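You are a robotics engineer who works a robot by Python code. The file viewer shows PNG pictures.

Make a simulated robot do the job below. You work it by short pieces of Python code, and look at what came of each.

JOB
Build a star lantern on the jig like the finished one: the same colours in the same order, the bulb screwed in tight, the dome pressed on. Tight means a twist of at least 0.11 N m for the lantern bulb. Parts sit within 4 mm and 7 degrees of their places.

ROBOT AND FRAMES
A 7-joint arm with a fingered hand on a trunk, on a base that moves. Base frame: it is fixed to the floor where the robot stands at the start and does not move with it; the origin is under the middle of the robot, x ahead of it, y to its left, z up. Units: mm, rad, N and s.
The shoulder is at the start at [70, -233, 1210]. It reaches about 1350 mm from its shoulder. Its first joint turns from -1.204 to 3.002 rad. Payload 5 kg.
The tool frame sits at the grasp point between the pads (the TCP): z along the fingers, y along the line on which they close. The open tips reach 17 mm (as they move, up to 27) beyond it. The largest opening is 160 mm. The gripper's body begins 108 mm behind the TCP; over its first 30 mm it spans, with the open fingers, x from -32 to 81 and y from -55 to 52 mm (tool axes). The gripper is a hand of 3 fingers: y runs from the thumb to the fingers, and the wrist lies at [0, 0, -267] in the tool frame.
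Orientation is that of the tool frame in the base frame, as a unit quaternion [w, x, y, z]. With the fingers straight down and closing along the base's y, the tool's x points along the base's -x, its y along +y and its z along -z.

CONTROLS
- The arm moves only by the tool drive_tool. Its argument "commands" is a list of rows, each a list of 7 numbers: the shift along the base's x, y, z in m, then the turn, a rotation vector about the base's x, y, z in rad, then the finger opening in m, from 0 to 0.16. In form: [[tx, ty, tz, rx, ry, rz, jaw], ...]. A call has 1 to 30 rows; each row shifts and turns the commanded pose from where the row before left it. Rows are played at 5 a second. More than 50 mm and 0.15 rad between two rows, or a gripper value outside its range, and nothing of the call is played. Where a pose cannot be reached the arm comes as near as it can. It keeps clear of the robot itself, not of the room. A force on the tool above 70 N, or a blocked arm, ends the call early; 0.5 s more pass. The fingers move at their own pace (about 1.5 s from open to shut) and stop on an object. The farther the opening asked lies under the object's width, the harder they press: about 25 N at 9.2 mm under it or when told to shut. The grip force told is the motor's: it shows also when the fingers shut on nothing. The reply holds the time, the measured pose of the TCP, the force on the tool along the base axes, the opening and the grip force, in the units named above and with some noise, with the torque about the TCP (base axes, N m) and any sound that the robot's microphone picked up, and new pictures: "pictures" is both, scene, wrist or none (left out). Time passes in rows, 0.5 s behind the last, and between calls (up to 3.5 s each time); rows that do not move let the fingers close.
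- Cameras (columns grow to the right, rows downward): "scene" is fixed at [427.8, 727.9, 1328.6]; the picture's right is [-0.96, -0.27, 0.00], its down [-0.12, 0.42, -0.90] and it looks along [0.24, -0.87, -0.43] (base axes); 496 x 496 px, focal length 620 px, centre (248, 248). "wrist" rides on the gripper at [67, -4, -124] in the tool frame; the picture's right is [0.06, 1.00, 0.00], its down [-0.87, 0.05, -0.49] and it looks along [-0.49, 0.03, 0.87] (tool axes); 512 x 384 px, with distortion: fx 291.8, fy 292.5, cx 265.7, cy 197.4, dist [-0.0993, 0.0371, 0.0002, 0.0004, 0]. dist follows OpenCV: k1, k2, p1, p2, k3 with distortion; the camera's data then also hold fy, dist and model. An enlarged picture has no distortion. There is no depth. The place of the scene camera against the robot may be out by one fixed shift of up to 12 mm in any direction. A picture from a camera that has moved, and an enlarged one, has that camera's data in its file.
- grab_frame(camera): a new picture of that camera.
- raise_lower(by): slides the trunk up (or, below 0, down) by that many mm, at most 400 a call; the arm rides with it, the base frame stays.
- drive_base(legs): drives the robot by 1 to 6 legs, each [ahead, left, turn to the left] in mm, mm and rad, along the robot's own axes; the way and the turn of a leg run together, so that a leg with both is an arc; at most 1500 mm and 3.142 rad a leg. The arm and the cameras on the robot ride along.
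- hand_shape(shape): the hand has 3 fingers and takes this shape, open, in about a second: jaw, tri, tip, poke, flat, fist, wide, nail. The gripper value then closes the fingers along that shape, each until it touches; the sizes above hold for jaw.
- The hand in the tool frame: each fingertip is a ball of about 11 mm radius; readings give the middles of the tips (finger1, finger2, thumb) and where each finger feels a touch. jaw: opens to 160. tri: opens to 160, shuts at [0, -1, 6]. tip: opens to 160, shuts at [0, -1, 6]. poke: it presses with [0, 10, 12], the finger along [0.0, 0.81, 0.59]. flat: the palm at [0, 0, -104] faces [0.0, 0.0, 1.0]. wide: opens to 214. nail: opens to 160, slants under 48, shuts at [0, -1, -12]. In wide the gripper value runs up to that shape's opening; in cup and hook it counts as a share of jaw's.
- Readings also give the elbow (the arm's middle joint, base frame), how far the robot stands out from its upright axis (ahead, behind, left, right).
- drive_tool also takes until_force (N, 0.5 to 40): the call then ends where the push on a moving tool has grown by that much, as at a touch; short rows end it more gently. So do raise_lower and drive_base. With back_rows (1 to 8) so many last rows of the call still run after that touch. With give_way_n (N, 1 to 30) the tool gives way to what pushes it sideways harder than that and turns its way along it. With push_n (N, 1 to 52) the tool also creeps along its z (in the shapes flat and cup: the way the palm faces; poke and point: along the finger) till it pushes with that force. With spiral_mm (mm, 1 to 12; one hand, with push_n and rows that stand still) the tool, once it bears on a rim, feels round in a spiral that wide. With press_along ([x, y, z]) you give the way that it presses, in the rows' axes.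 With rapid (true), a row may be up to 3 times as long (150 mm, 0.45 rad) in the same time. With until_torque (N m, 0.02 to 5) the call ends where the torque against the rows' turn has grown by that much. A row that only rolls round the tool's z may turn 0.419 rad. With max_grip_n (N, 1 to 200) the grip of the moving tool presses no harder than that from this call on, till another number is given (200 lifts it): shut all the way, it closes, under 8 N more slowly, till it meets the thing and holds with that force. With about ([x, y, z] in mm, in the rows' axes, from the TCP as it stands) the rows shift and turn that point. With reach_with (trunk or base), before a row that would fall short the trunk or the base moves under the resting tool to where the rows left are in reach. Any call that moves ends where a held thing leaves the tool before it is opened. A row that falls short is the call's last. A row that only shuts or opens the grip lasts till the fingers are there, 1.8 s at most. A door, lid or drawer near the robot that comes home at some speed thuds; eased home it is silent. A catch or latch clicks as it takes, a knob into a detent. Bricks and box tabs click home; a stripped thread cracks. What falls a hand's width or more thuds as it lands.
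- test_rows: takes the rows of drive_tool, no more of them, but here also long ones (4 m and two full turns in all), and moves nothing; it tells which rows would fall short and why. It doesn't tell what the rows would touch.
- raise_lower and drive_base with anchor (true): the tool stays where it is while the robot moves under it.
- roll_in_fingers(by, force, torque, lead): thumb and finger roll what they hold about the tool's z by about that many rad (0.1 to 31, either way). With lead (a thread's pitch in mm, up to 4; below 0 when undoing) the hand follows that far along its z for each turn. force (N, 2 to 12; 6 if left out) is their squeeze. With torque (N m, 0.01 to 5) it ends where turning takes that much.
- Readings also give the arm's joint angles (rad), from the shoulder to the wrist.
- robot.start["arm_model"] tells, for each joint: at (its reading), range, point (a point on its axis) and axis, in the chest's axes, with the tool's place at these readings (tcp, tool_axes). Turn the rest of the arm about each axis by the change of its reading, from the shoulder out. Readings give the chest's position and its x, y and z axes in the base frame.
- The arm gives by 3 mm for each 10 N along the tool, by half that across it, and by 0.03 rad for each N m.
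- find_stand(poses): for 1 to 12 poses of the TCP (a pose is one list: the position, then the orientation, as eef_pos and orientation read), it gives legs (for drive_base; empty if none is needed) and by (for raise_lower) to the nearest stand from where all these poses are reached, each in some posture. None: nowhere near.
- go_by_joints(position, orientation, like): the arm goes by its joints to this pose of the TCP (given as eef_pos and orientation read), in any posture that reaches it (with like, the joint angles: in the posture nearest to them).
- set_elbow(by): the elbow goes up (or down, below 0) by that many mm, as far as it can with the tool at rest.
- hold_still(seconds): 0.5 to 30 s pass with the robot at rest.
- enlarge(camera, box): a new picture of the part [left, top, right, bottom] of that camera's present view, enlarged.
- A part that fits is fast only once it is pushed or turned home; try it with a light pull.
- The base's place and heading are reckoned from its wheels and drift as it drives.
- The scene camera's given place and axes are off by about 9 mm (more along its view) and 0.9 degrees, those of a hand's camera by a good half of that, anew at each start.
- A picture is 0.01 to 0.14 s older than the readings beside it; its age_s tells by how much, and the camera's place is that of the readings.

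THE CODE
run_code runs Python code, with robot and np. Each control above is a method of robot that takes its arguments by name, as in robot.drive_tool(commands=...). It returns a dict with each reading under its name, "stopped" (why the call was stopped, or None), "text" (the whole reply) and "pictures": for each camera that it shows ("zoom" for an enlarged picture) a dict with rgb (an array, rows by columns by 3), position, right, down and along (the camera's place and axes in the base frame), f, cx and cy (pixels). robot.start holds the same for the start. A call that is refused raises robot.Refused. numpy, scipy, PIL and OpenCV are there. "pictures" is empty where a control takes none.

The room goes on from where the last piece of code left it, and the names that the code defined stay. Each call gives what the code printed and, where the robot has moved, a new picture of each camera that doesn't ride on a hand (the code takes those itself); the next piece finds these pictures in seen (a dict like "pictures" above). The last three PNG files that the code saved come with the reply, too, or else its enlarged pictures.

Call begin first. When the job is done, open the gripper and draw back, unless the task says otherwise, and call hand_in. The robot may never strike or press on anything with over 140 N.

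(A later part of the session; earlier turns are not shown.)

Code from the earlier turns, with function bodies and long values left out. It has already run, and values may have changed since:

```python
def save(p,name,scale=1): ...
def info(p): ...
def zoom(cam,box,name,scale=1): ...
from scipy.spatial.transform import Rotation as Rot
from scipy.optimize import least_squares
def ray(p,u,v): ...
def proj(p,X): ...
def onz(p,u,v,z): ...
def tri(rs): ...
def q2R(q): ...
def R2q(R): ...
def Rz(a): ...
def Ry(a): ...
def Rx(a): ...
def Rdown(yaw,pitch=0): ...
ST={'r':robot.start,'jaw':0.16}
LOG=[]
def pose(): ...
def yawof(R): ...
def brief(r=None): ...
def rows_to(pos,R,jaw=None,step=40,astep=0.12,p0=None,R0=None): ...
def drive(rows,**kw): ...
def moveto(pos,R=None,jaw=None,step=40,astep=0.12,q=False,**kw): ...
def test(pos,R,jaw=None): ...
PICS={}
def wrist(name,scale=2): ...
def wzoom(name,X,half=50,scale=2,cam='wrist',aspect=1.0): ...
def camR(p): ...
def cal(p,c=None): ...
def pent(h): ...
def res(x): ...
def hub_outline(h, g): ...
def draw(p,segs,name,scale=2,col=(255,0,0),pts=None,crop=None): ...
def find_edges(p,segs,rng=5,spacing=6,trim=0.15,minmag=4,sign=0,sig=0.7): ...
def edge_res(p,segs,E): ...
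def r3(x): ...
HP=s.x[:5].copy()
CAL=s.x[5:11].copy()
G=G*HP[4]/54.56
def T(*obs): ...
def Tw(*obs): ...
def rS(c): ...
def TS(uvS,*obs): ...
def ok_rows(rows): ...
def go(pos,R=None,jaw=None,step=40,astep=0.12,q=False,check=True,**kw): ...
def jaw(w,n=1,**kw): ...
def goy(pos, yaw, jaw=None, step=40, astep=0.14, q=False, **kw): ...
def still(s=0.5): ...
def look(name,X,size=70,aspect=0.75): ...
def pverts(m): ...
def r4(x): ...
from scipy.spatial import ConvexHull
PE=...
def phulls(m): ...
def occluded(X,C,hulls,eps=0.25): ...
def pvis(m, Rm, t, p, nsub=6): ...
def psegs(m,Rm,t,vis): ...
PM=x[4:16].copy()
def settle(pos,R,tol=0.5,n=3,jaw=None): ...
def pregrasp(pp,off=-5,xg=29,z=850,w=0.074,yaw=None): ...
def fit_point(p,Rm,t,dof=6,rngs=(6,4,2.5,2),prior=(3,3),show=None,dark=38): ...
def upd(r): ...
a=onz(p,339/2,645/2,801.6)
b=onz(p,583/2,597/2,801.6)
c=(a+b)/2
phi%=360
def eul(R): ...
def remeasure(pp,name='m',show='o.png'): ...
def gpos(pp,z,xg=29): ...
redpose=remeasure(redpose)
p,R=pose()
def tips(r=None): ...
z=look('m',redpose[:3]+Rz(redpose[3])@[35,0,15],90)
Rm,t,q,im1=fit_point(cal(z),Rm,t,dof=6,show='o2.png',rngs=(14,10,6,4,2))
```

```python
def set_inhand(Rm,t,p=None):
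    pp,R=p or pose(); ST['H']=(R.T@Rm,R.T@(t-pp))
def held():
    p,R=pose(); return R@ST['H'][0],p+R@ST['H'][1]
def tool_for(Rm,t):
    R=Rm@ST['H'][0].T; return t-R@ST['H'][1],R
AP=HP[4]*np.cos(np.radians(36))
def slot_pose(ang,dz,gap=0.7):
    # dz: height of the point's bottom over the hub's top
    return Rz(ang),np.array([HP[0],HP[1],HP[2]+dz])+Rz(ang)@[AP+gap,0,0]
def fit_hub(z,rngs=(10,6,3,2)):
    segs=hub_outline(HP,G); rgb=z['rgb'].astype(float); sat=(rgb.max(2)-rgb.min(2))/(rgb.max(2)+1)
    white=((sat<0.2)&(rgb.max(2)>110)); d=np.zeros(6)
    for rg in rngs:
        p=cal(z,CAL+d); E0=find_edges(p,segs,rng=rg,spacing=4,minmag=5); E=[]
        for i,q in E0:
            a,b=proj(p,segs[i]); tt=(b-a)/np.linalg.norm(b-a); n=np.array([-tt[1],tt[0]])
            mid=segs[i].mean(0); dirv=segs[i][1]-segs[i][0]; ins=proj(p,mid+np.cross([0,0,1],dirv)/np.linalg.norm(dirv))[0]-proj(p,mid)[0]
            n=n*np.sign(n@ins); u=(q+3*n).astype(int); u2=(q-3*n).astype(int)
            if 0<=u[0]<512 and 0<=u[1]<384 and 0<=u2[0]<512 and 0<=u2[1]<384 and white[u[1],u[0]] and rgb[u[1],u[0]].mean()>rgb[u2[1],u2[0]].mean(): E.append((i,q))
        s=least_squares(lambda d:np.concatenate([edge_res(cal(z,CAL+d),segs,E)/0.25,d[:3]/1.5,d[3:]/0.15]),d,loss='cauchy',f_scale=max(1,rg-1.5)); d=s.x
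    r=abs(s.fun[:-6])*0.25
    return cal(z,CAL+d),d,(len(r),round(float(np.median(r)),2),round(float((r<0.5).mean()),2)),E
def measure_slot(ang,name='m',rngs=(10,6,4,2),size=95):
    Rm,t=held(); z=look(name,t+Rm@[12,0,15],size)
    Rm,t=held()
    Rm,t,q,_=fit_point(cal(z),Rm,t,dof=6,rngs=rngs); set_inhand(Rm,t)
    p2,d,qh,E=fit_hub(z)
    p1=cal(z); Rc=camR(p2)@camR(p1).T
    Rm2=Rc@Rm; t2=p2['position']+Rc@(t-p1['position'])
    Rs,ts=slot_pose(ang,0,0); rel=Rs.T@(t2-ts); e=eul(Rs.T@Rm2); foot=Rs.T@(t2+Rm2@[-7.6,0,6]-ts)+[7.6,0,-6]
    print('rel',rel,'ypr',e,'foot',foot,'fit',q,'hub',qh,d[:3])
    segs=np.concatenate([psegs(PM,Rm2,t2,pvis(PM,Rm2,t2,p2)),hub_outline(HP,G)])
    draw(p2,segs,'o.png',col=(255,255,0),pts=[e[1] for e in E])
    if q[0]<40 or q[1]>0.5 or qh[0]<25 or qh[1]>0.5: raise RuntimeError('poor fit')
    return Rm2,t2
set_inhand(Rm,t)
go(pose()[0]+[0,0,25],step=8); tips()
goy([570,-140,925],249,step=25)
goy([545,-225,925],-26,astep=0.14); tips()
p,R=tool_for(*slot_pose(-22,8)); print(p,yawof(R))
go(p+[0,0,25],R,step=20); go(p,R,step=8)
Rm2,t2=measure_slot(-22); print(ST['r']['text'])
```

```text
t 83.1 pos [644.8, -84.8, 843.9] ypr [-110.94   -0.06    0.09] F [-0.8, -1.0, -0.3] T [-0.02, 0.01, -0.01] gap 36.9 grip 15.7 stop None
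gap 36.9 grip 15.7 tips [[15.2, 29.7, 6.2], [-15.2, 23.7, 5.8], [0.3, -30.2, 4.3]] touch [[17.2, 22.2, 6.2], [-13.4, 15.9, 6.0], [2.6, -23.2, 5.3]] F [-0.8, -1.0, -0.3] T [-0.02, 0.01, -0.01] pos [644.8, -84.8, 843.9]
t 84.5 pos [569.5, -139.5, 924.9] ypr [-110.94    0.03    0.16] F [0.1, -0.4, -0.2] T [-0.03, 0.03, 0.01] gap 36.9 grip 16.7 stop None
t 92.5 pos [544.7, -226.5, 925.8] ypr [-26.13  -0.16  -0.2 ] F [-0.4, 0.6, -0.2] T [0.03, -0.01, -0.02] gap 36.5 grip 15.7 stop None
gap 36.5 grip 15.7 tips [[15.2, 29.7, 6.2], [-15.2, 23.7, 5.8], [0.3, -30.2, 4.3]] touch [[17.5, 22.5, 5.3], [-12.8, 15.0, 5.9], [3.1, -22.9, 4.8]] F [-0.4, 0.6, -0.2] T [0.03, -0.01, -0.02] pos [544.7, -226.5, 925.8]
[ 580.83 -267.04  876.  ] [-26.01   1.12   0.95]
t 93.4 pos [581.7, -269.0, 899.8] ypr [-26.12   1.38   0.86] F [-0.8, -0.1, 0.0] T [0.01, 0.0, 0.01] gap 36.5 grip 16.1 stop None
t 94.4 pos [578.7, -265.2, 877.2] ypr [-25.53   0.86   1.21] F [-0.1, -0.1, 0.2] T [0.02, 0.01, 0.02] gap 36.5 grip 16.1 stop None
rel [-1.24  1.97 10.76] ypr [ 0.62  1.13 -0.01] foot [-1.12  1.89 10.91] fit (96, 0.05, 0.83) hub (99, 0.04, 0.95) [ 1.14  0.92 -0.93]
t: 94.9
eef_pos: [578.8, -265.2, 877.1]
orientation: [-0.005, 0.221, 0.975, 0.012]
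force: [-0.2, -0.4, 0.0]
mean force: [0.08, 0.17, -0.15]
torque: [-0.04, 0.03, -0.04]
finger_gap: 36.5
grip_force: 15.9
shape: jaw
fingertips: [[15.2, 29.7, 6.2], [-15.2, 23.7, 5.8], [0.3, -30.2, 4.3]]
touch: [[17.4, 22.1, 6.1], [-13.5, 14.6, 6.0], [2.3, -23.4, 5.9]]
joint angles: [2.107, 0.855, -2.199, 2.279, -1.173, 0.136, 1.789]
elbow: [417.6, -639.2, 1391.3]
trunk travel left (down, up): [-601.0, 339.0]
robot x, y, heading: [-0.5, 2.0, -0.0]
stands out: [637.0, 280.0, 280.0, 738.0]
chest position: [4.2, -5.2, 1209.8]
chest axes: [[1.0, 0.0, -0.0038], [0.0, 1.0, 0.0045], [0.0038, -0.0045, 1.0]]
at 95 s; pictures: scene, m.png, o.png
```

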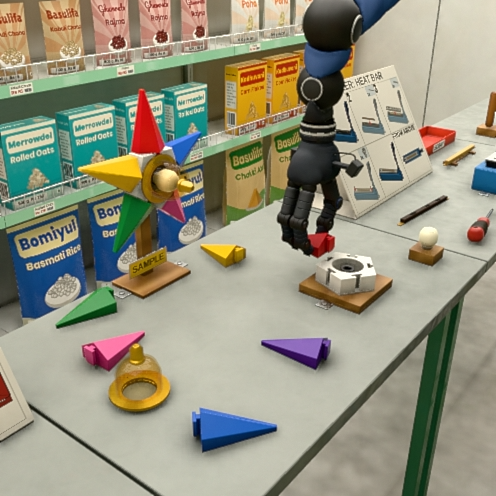

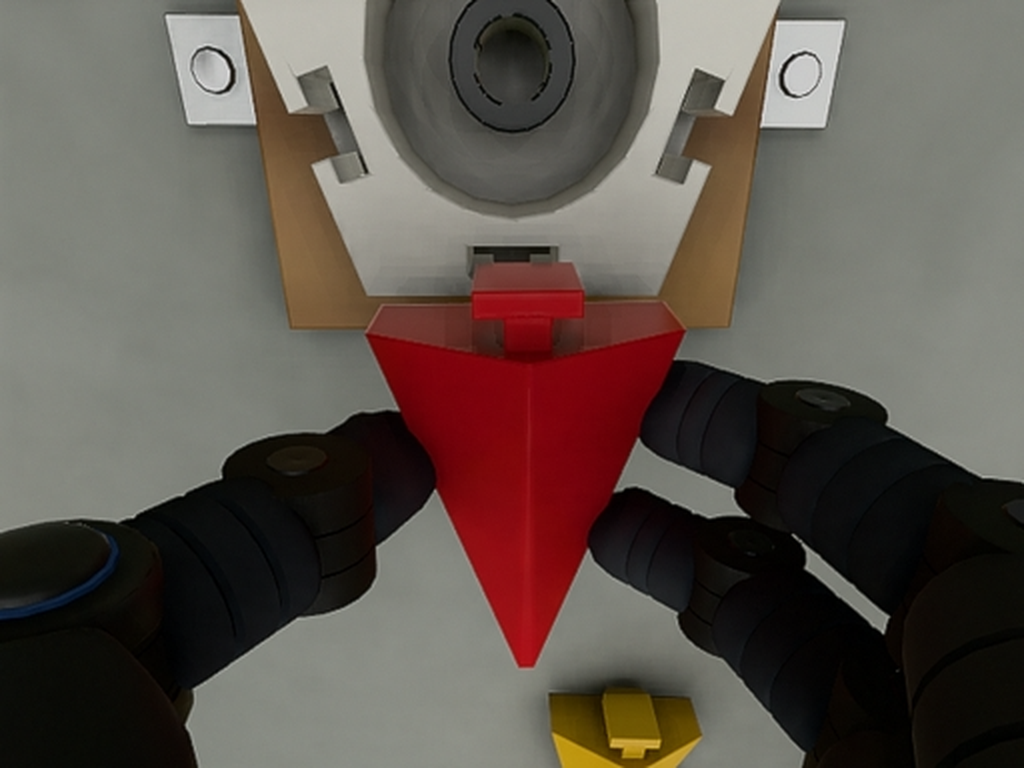

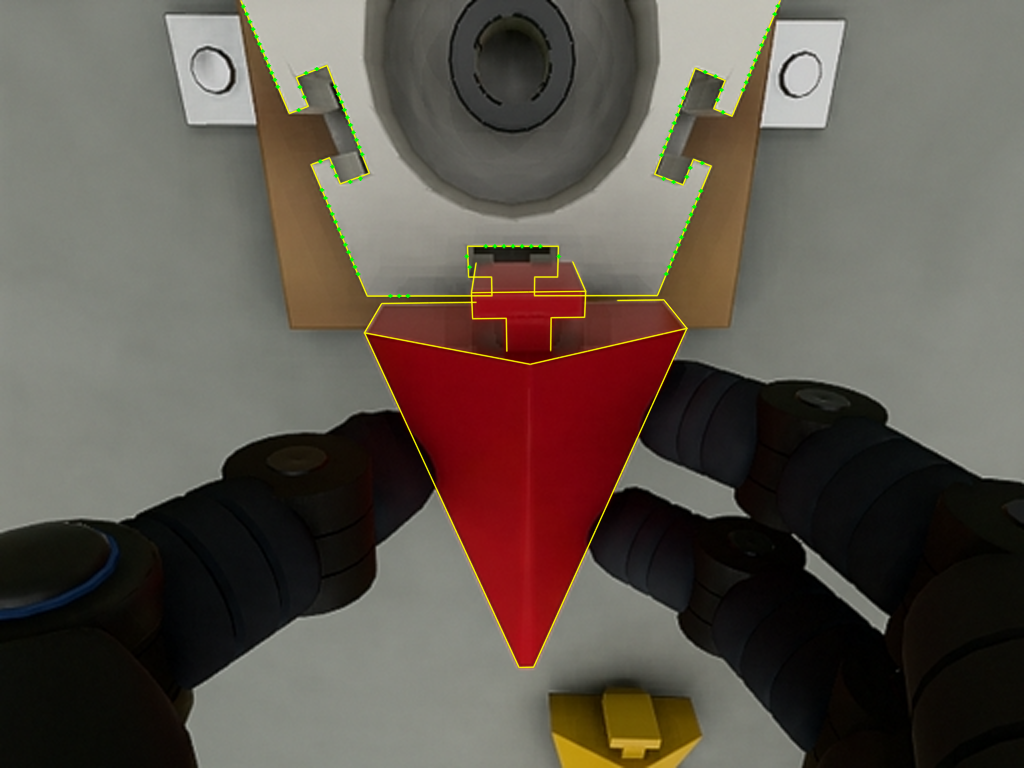

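```python
def boost(z,g=0.55):
    q=dict(z); q['rgb']=(255*(z['rgb']/255.)**g).astype(np.uint8); return q
Rm,t=held(); z=look('m2',t+Rm@[28,0,20],62)
Rm,t,q,im=fit_point(cal(z),Rm,t,dof=6,rngs=(6,4,3,2)); print(t,eul(Rm),q)
p=cal(boost(z)); draw(p,psegs(PM,Rm,t,pvis(PM,Rm,t,p)),'o.png',col=(255,255,0)); save(boost(z),'m2.png',2)
print(held()[1],eul(held()[0]))
```

```text
[ 549.15 -254.28  860.25] [-21.33   1.08   0.17] (167, 0.11, 0.84)
[ 549.16 -254.22  860.42] [-21.33   1.28  -0.  ]
at 95 s; pictures: scene, o.png, m2.png
```

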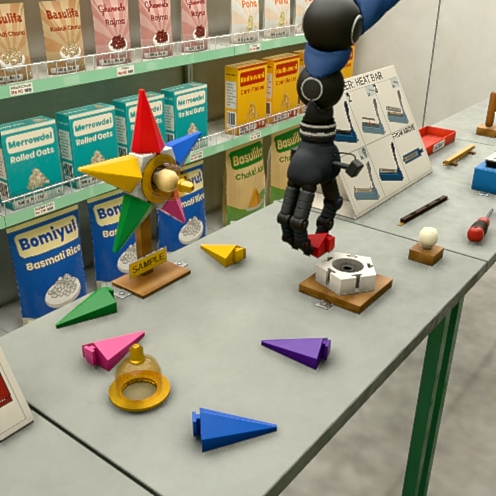

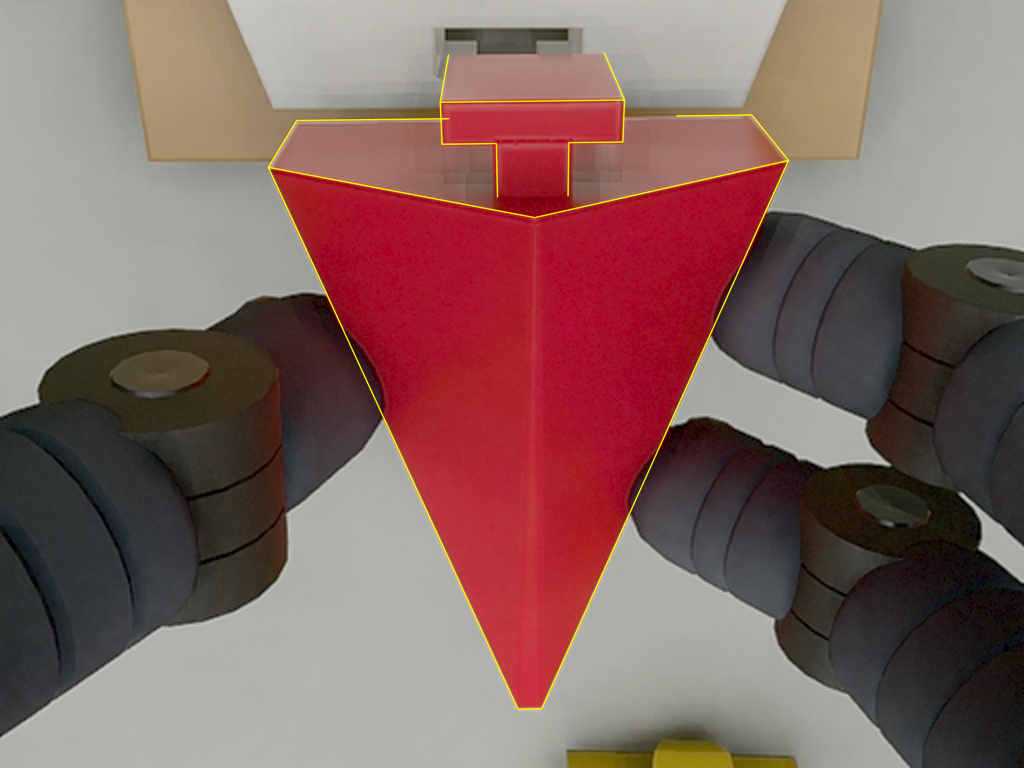

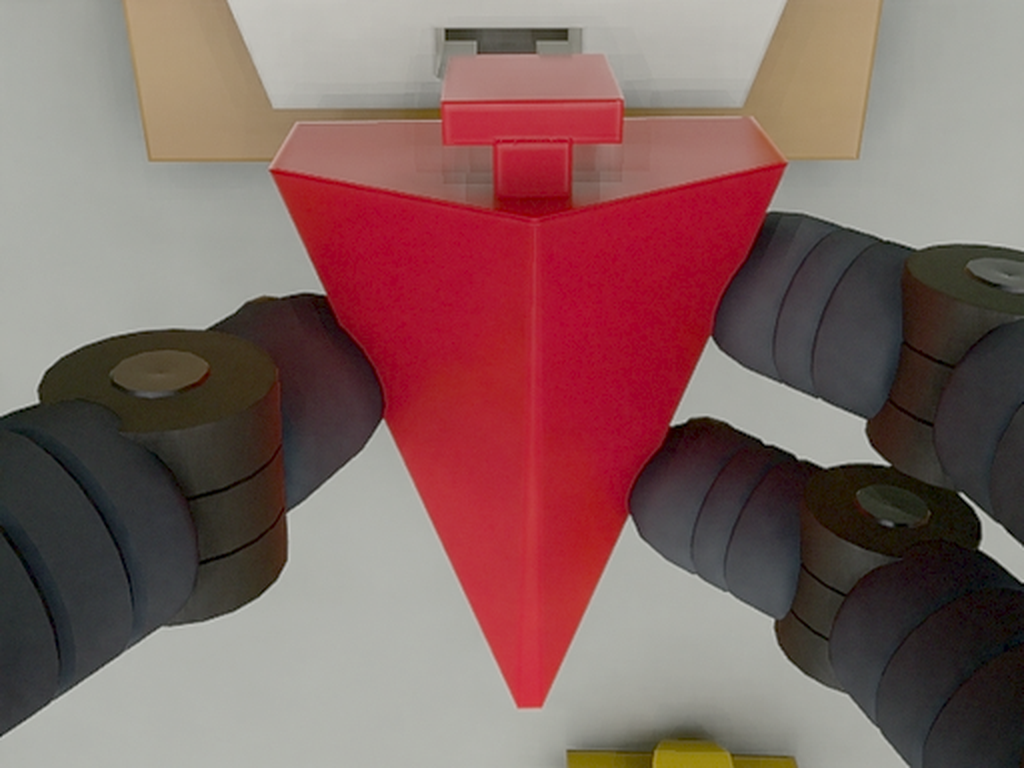

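```python
def correct(Rm2,t2,ang,dz,gap=0.8,gain=1.0,rgain=1.0,step=4,**kw):
    Rs,ts=slot_pose(ang,dz,gap); p,R=pose()
    rv=Rot.from_matrix(Rs@Rm2.T).as_rotvec()*rgain; dR=Rot.from_rotvec(rv).as_matrix()
    dt=ts-t2; dt[:2]*=gain
    tp=held()[1]; pn=tp+dt+dR@(p-tp)
    rows=rows_to(pn,dR@R,step=step)
    return drive(rows+[[0]*6+[ST['jaw']]],**kw)
def errs(Rm2,t2,ang,gap=0.8):
    Rs,ts=slot_pose(ang,0,gap); return Rs.T@(t2-ts),eul(Rs.T@Rm2)
def servo(ang,dz,n=7,gap=0.8,M=None):
    for i in range(n):
        if M is None: M=measure_slot(ang)
        e,a=errs(*M,ang,gap)
        if abs(e[0])<0.4 and abs(e[1])<0.4 and abs(e[2]-dz)<1.5 and abs(a[0])<0.5 and max(abs(a[1:]))<0.8: return M
        correct(*M,ang,dz,gap,gain=0.8,rgain=0.8); M=None
    return measure_slot(ang)
M=servo(-22,3); brief()
```

```text
rel [-1.2   1.91 10.69] ypr [0.61 1.13 0.06] foot [-1.08  1.82 10.84] fit (96, 0.06, 0.82) hub (99, 0.04, 0.94) [ 1.04  1.   -0.89]
rel [-1.32  0.19  5.62] ypr [-0.02  1.79  0.34] foot [-1.13  0.16  5.85] fit (96, 0.22, 0.72) hub (100, 0.04, 0.97) [ 0.77 -0.42 -0.31]
rel [ 2.46 -0.03 -0.49] ypr [ 0.17 -1.32  0.06] foot [ 2.32 -0.06 -0.66] fit (102, 0.1, 0.77) hub (107, 0.04, 0.97) [ 0.52  1.05 -0.58]
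rel [0.77 0.48 2.97] ypr [-0.33 -0.16 -0.16] foot [0.76 0.54 2.95] fit (100, 0.06, 0.82) hub (108, 0.05, 0.96) [ 0.25 -0.43 -0.91]
rel [1.31 0.1  2.88] ypr [ 0.17 -0.19  0.19] foot [1.29 0.05 2.85] fit (93, 0.1, 0.87) hub (105, 0.05, 0.95) [ 0.3   0.94 -0.04]
rel [ 1.04 -0.26  3.61] ypr [ 0.17 -0.06 -0.01] foot [ 1.03 -0.28  3.6 ] fit (100, 0.08, 0.82) hub (101, 0.05, 0.96) [ 1.08  0.61 -0.31]
t 101.7 pos [580.5, -267.8, 871.6] ypr [-26.13  -0.21   0.64] F [0.2, -0.3, -0.9] T [-0.01, -0.04, -0.02] gap 36.5 grip 15.9 stop None
at 102 s; pictures: scene, m.png, o.png
```

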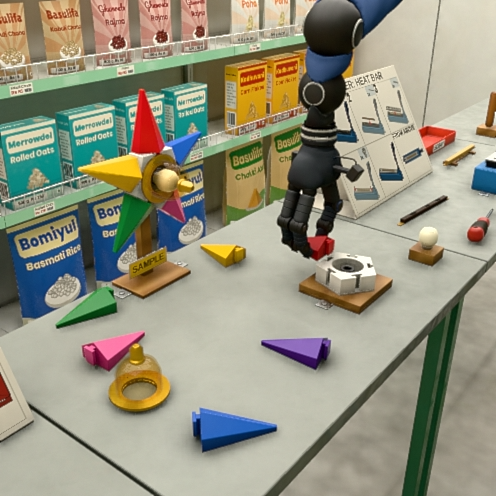

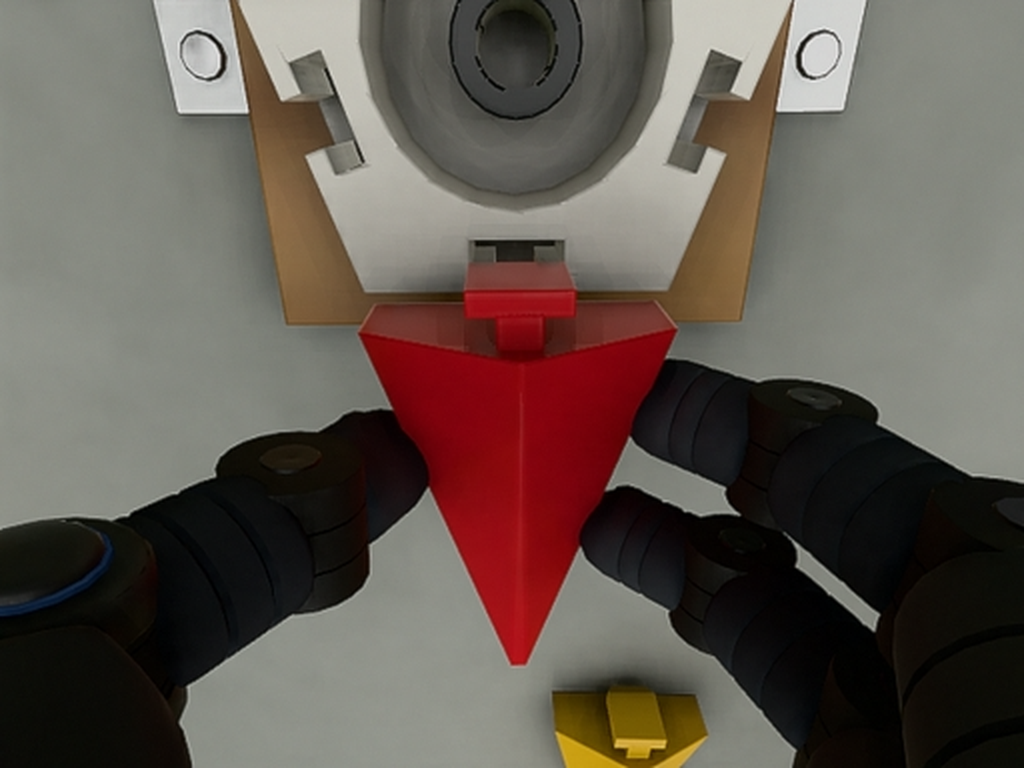

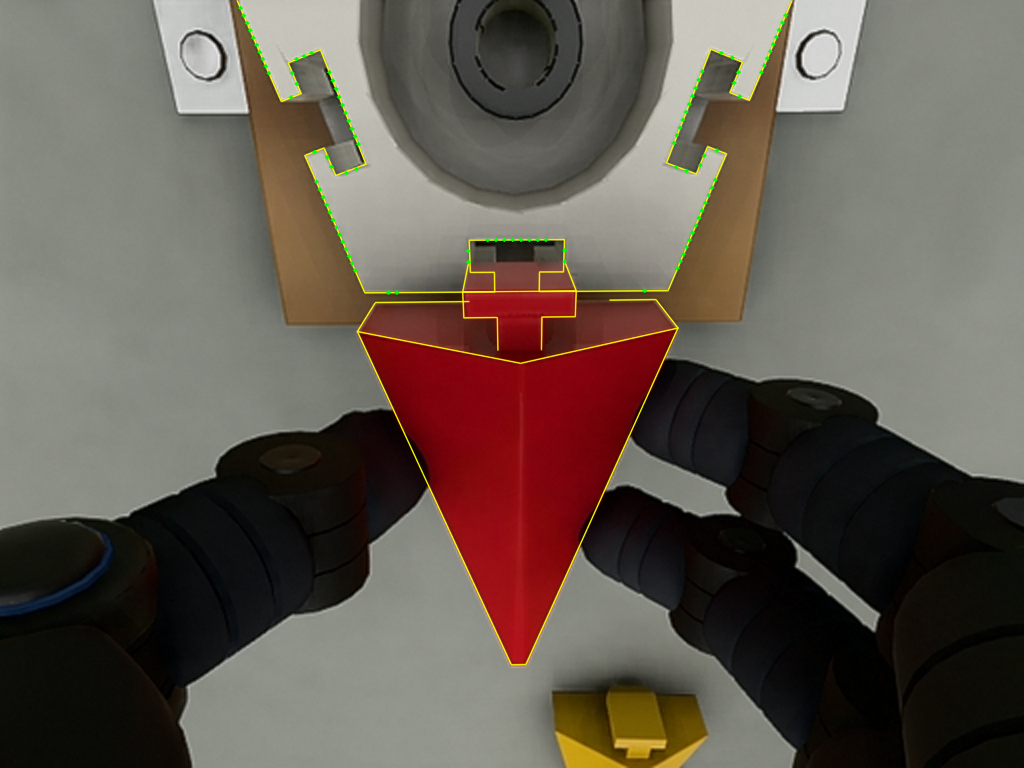

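```python
def down(mm,step=2,f=4,**kw):
    n=int(np.ceil(mm/step)); r=drive([[0,0,-mm/n/1000,0,0,0,ST['jaw']]]*n,until_force=f,**kw); brief(r); return r
r=down(16)
M=measure_slot(-22); tips(); print(ST['r'].get('mean force'))
```

```text
t 103.6 pos [579.3, -268.1, 853.9] ypr [-26.13  -0.21   0.64] F [-0.2, 0.0, 0.5] T [0.04, 0.01, 0.01] gap 36.5 grip 15.5 stop None
rel [  0.18  -0.09 -12.75] ypr [ 0.16  0.01 -0.29] foot [  0.18  -0.08 -12.75] fit (88, 0.06, 0.84) hub (116, 0.04, 0.99) [ 1.09  0.3  -0.59]
gap 36.5 grip 15.8 tips [[15.2, 29.7, 6.2], [-15.2, 23.7, 5.8], [0.3, -30.2, 4.3]] touch [[17.3, 21.8, 6.0], [-13.2, 14.2, 5.7], [3.5, -22.3, 4.9]] F [0.1, -1.0, 0.1] T [0.01, -0.02, 0.02] pos [579.3, -268.1, 854.2]
[0.13, 0.0, -0.25]
at 104 s; pictures: scene, m.png, o.png
```

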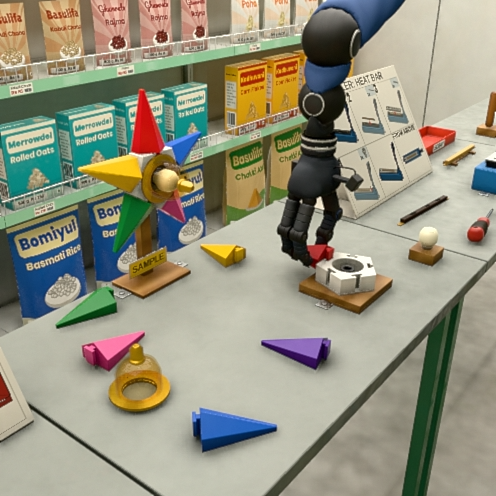

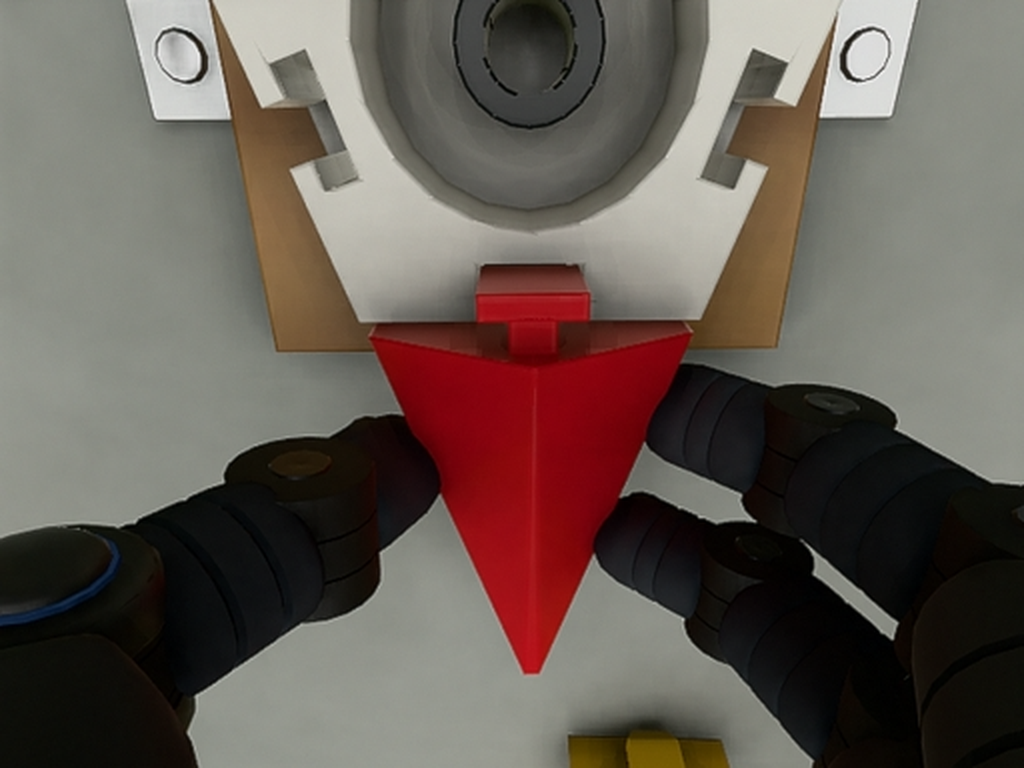

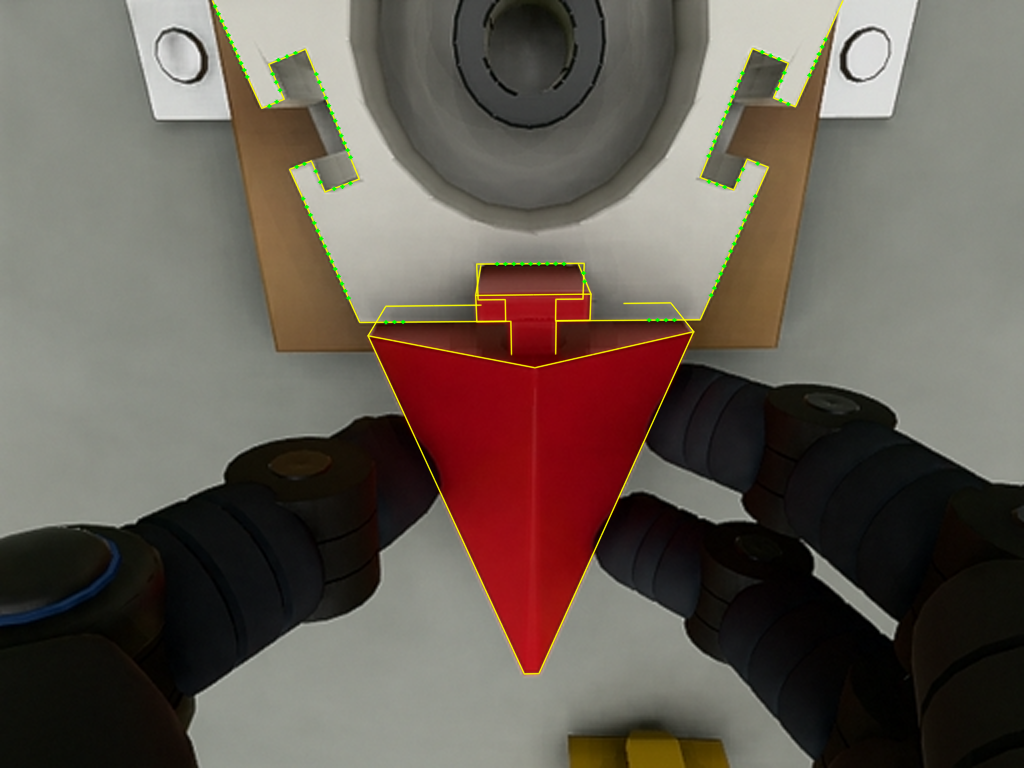

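```python
HUBH=ConvexHull(np.vstack([pent(HP),pent(HP)-[0,0,33]])).equations
def pvis(m,Rm,t,p,nsub=6):
    V=pverts(m); Hs=phulls(m); Cw=np.array(p['position']); C=Rm.T@(Cw-t); out=[]
    for i,(a,b) in enumerate(PE):
        n=nsub if np.linalg.norm(V[a]-V[b])>25 else (3 if np.linalg.norm(V[a]-V[b])>12 else 1)
        for k in range(n):
            s0,s1=k/n,(k+1)/n; Xs=[V[a]+s*(V[b]-V[a]) for s in (s0*.85+s1*.15,s0*.15+s1*.85)]
            if not any(occluded(X,C,Hs) or occluded(Rm@X+t,Cw,[HUBH],eps=1.5 if a[0] in 'hn' and 'b'!=b[-2] else 0) for X in Xs): out.append((i,s0,s1))
    return out
r=down(24,f=5); print(r['text'])
M=measure_slot(-22); tips(); print(ST['r'].get('mean force'))
zoom('scene',[290,220,400,330],'z1.png',2);
```

```text
t 107.2 pos [579.5, -267.8, 833.8] ypr [-26.13  -0.21   0.64] F [0.8, -0.3, 1.4] T [-0.02, 0.0, 0.01] gap 36.8 grip 15.8 stop stopped in row 12: the force on the tool changed by as much as was asked; the commanded pose now lies on the row's line, as far along as the tool got
t: 107.2
eef_pos: [579.5, -267.8, 833.8]
orientation: [0.003, 0.226, 0.974, 0.005]
force: [0.8, -0.3, 1.4]
torque: [-0.02, 0.0, 0.01]
finger_gap: 36.8
grip_force: 15.8
shape: jaw
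fingertips: [[14.9, 29.1, 5.1], [-14.6, 23.2, 6.8], [0.0, -31.5, 4.0]]
touch: [[17.0, 22.3, 5.3], [-13.3, 15.1, 5.5], [3.2, -23.2, 3.4]]
joint angles: [2.002, 0.859, -2.173, 2.271, -1.183, 0.033, 1.791]
elbow: [432.7, -637.4, 1356.2]
joints allow a turn about the tool's z of: [1.222, -4.712]
trunk travel left (down, up): [-602.0, 338.0]
robot x, y, heading: [-0.5, 2.0, -0.0]
stands out: [637.0, 280.0, 280.0, 739.0]
chest position: [4.3, -6.3, 1208.4]
chest axes: [[1.0, 0.0, -0.0038], [0.0, 1.0, 0.0044], [0.0038, -0.0044, 1.0]]
stopped in row 12: the force on the tool changed by as much as was asked; the commanded pose now lies on the row's line, as far along as the tool got
rel [ -2.27  -0.87 -29.93] ypr [ 0.09  1.85 -1.96] foot [ -2.07  -0.68 -29.69] fit (47, 0.05, 0.87) hub (158, 0.07, 0.98) [3.5  0.07 0.08]
gap 36.8 grip 16.1 tips [[14.9, 29.1, 5.1], [-14.6, 23.2, 6.8], [0.0, -31.5, 4.0]] touch [[17.2, 21.2, 5.0], [-12.1, 15.2, 6.6], [2.8, -22.6, 4.4]] F [0.8, -0.1, -0.5] T [-0.01, 0.01, -0.04] pos [579.4, -267.8, 833.9]
[0.3, 0.03, 0.3]
at 108 s; pictures: scene, m.png, o.png, z1.png
```

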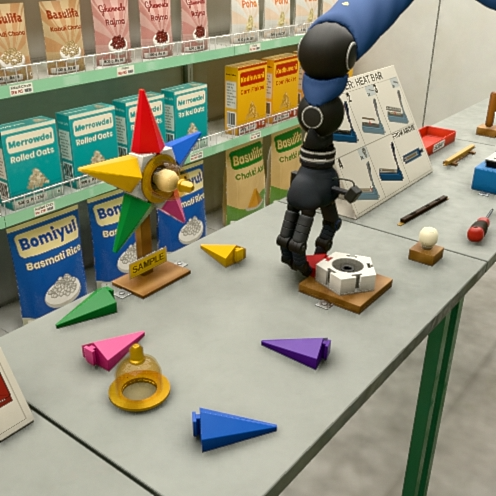

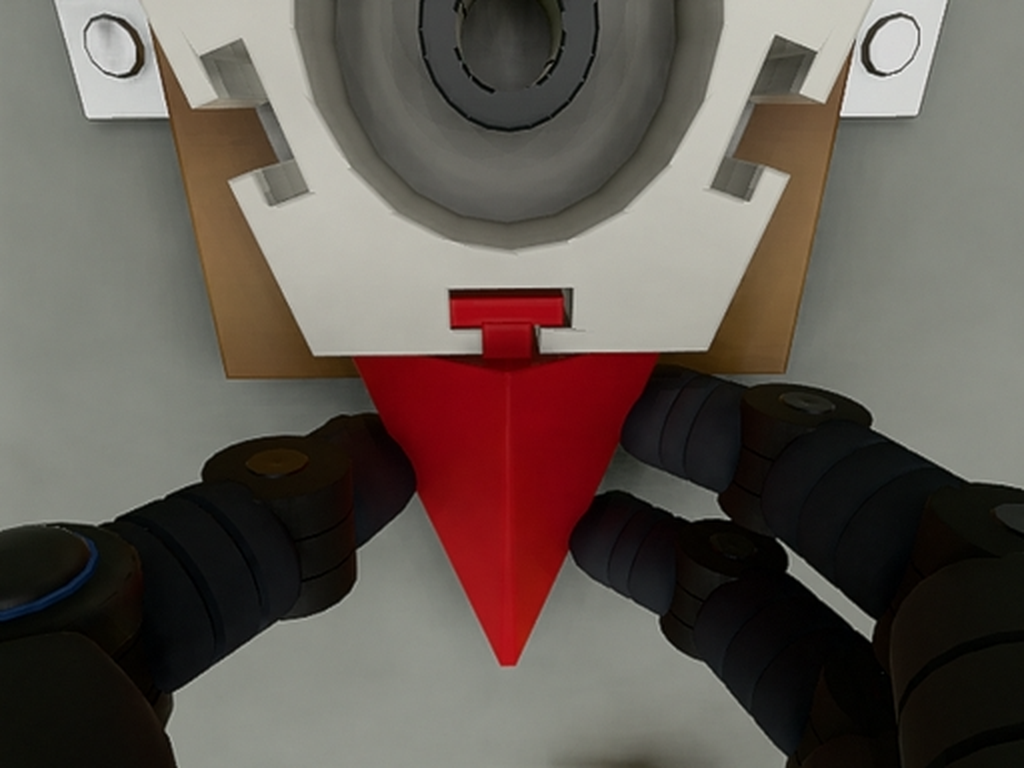

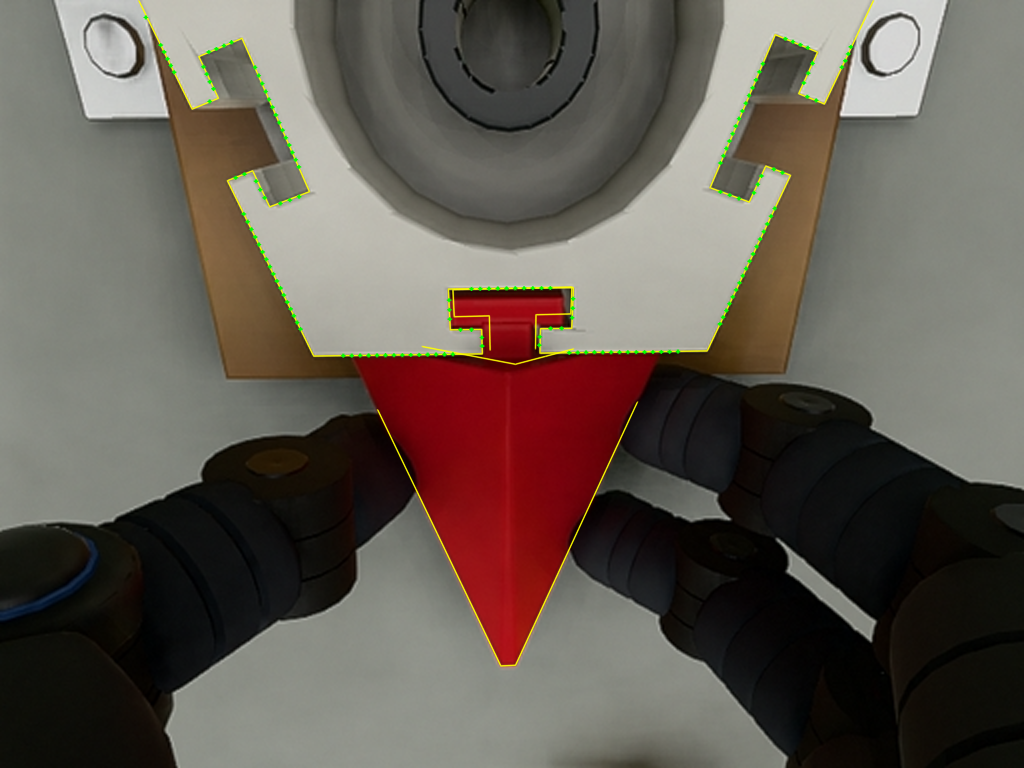

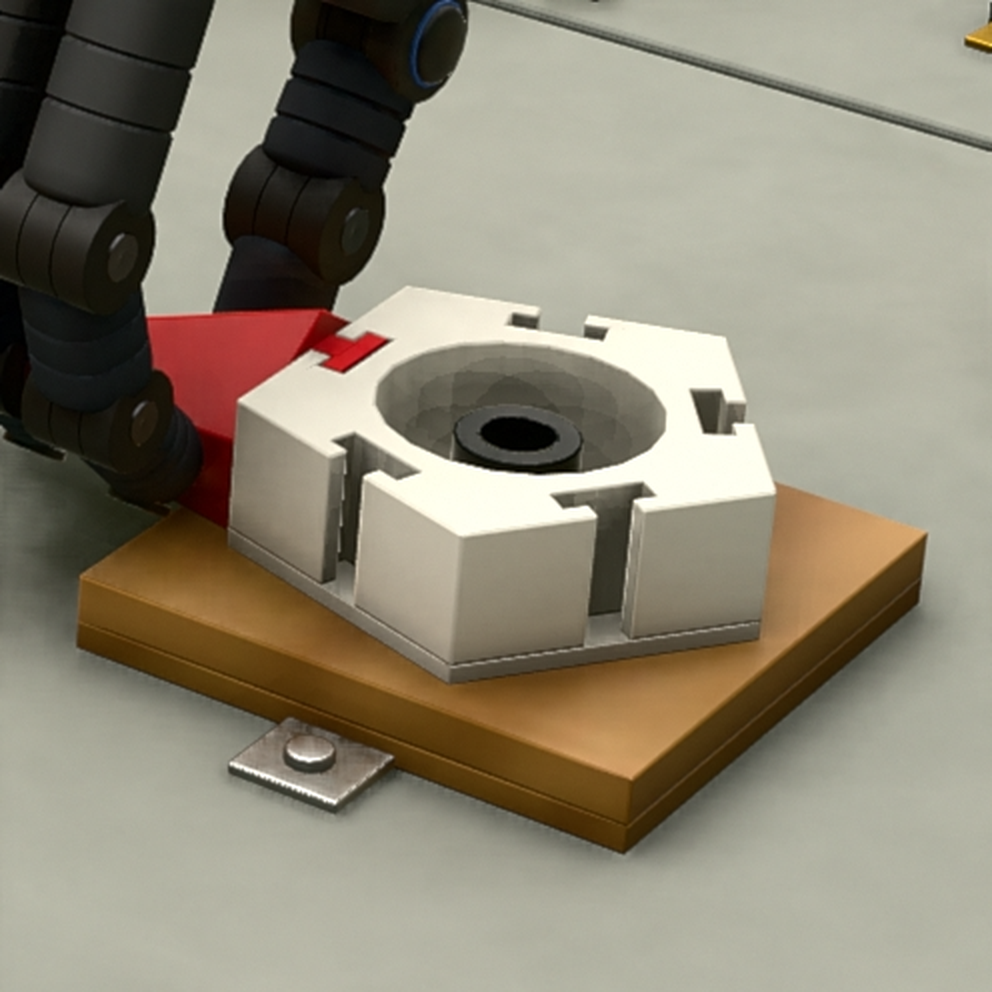

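```python
r=down(4,step=0.7,f=7); tips(); r=still(); print(r['mean force'],r['eef_pos'])
drive([[0,0,0.0008,0,0,0,0.0]])
jaw(0.062,2); tips()
go(pose()[0]+[0,0,50],step=10)
z=look('c1',np.array([HP[0],HP[1],HP[2]])+Rz(-22)@[55,0,-10],100)
p2,d,qh,E=fit_hub(z); Rs,ts=slot_pose(-22,-33,0.7)
Rm,t,q,_=fit_point(p2,Rs,ts,dof=6,rngs=(5,3,2),show='o.png'); print(d,qh,Rs.T@(t-slot_pose(-22,0,0)[1]),eul(Rs.T@Rm),q)
zoom('scene',[270,210,400,340],'z1.png',2);
```

```text
t 109.6 pos [579.6, -268.0, 833.3] ypr [-26.13  -0.21   0.64] F [0.6, 0.0, 2.7] T [-0.04, 0.04, 0.01] gap 37.0 grip 15.6 stop stopped in row 6: the force on the tool changed by as much as was asked; the commanded pose now lies on the row's line, as far along as the tool got
gap 37.0 grip 15.6 tips [[14.9, 29.1, 5.1], [-14.6, 23.2, 6.8], [0.2, -31.3, 4.2]] touch [[17.3, 22.2, 4.8], [-13.1, 15.3, 6.1], [2.0, -23.2, 4.3]] F [0.6, 0.0, 2.7] T [-0.04, 0.04, 0.01] pos [579.6, -268.0, 833.3]
[0.71, 0.02, 2.94] [579.6, -268.0, 833.3]
gap 61.5 grip 0.0 tips [[15.3, 40.8, 5.8], [-15.1, 41.7, 7.4], [-0.1, -42.8, 5.2]] touch None F [0.6, -0.1, -0.2] T [0.0, 0.0, -0.01] pos [579.0, -267.3, 833.9]
t 113.3 pos [580.1, -267.9, 884.4] ypr [-26.02  -0.4    0.8 ] F [0.1, 0.4, 0.2] T [0.0, 0.01, 0.0] gap 61.7 grip 0.0 stop None
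[ 1.11  1.26  0.76 -0.08 -0.07  0.29] (155, 0.05, 0.98) [ -2.83  -0.1  -28.39] [-0.02  2.66  0.8 ] (71, 0.03, 0.87)
at 114 s; pictures: scene, c1.png, o.png, z1.png
```

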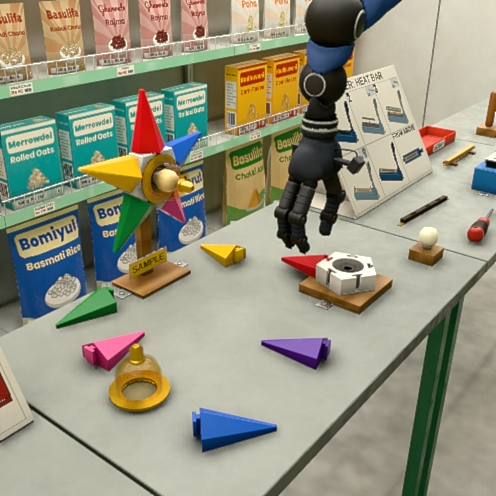

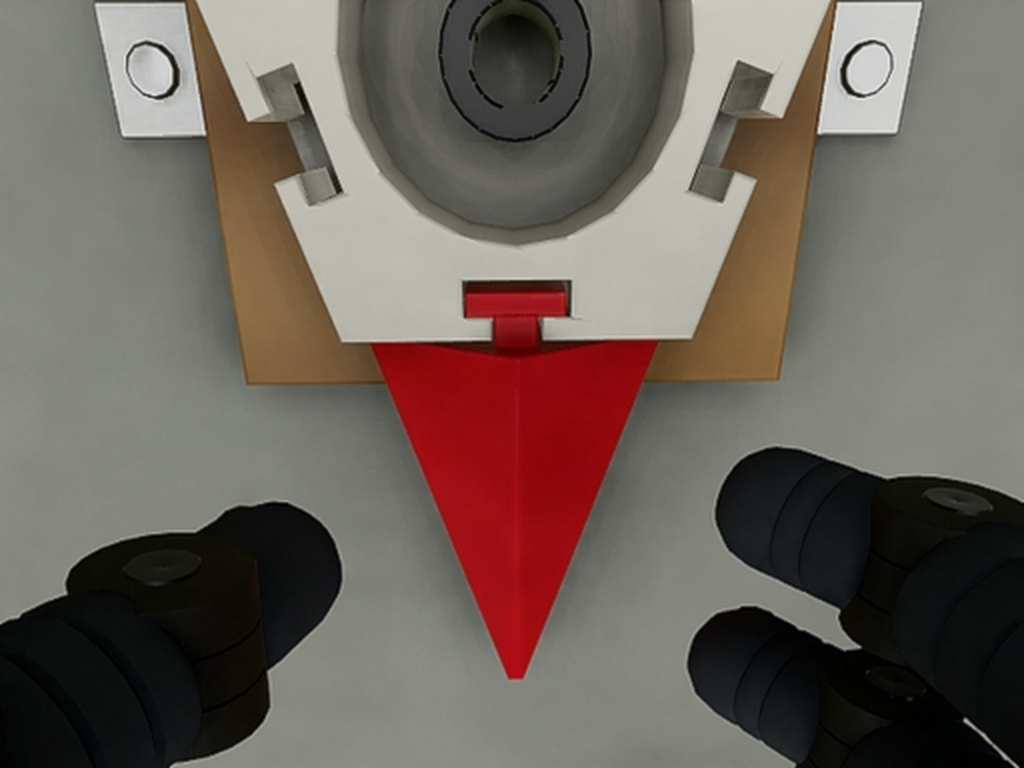

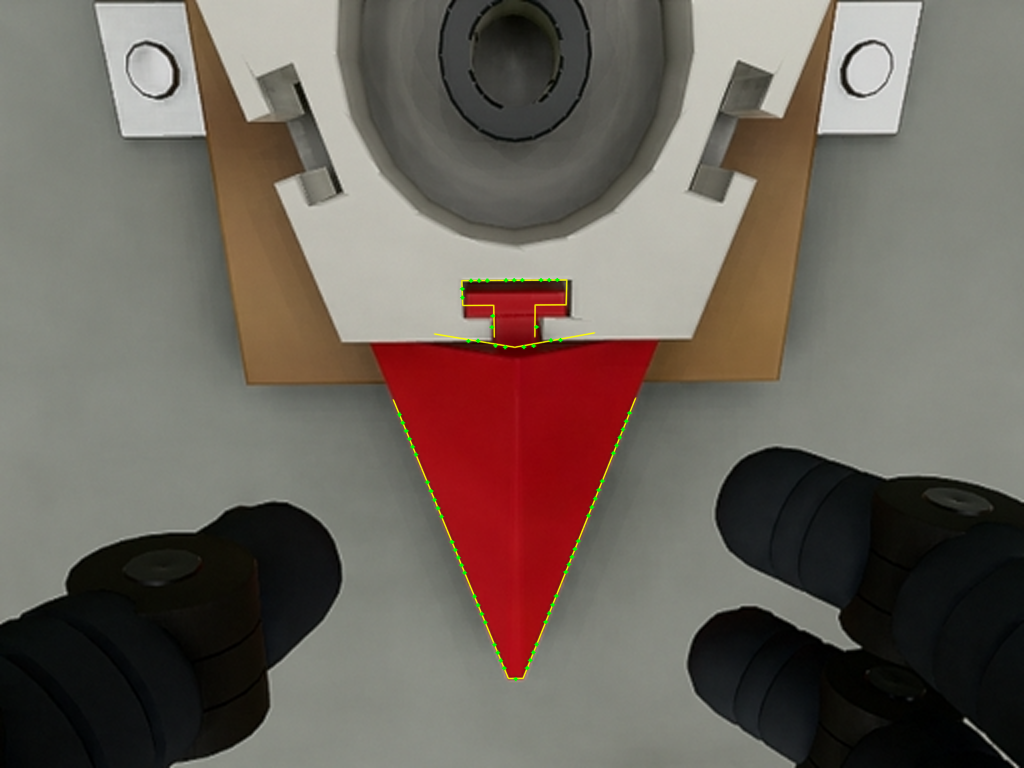

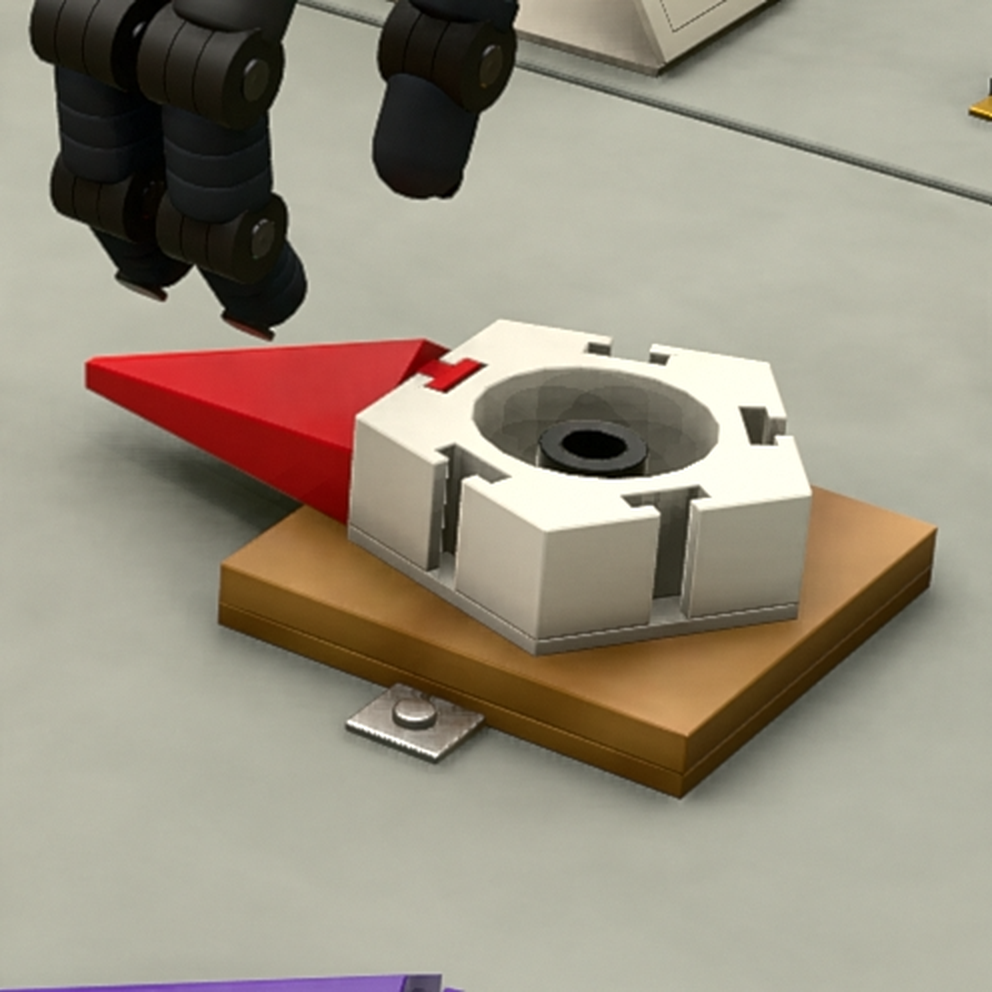

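```python
goy([600,-290,1000],-22,jaw=0.12)
goy([640,-300,1130],-5); still(); wrist('s3'); print(ST['r']['joint angles'],ST['r']['elbow'])
goy([640,-60,1150],-10); still(); wrist('s4'); print(ST['r']['joint angles'],ST['r']['elbow'])
goy([740,60,1150],-35); still(); wrist('s5'); print(ST['r']['joint angles'],ST['r']['elbow'])
```

```text
t 114.9 pos [600.9, -289.1, 1000.1] ypr [-22.49   0.     0.  ] F [0.1, -0.3, -0.6] T [0.01, 0.0, 0.02] gap 117.5 grip 0.0 stop None
t 116.2 pos [637.9, -300.4, 1130.9] ypr [-4.81  0.23 -0.01] F [-0.1, 0.5, 0.0] T [-0.02, 0.02, -0.02] gap 117.6 grip 0.1 stop None
[2.534, 0.773, -2.258, 2.059, -1.325, 0.59, 1.208] [329.2, -605.2, 1543.7]
t 118.5 pos [642.5, -59.3, 1147.7] ypr [-9.98 -0.15 -0.45] F [0.1, -0.1, 0.3] T [-0.01, 0.02, -0.03] gap 117.6 grip 0.1 stop None
[2.414, 0.431, -2.026, 1.997, -1.203, 0.654, 1.684] [428.3, -439.4, 1593.3]
t 120.2 pos [739.8, 60.8, 1150.8] ypr [-35.17   0.26  -0.32] F [0.5, 0.2, 0.4] T [-0.02, 0.0, 0.0] gap 117.6 grip 0.0 stop None
[2.304, 0.19, -2.002, 1.642, -1.25, 0.695, 2.018] [493.0, -309.0, 1572.6]
at 121 s; pictures: scene, s3.png, s4.png, s5.png
```

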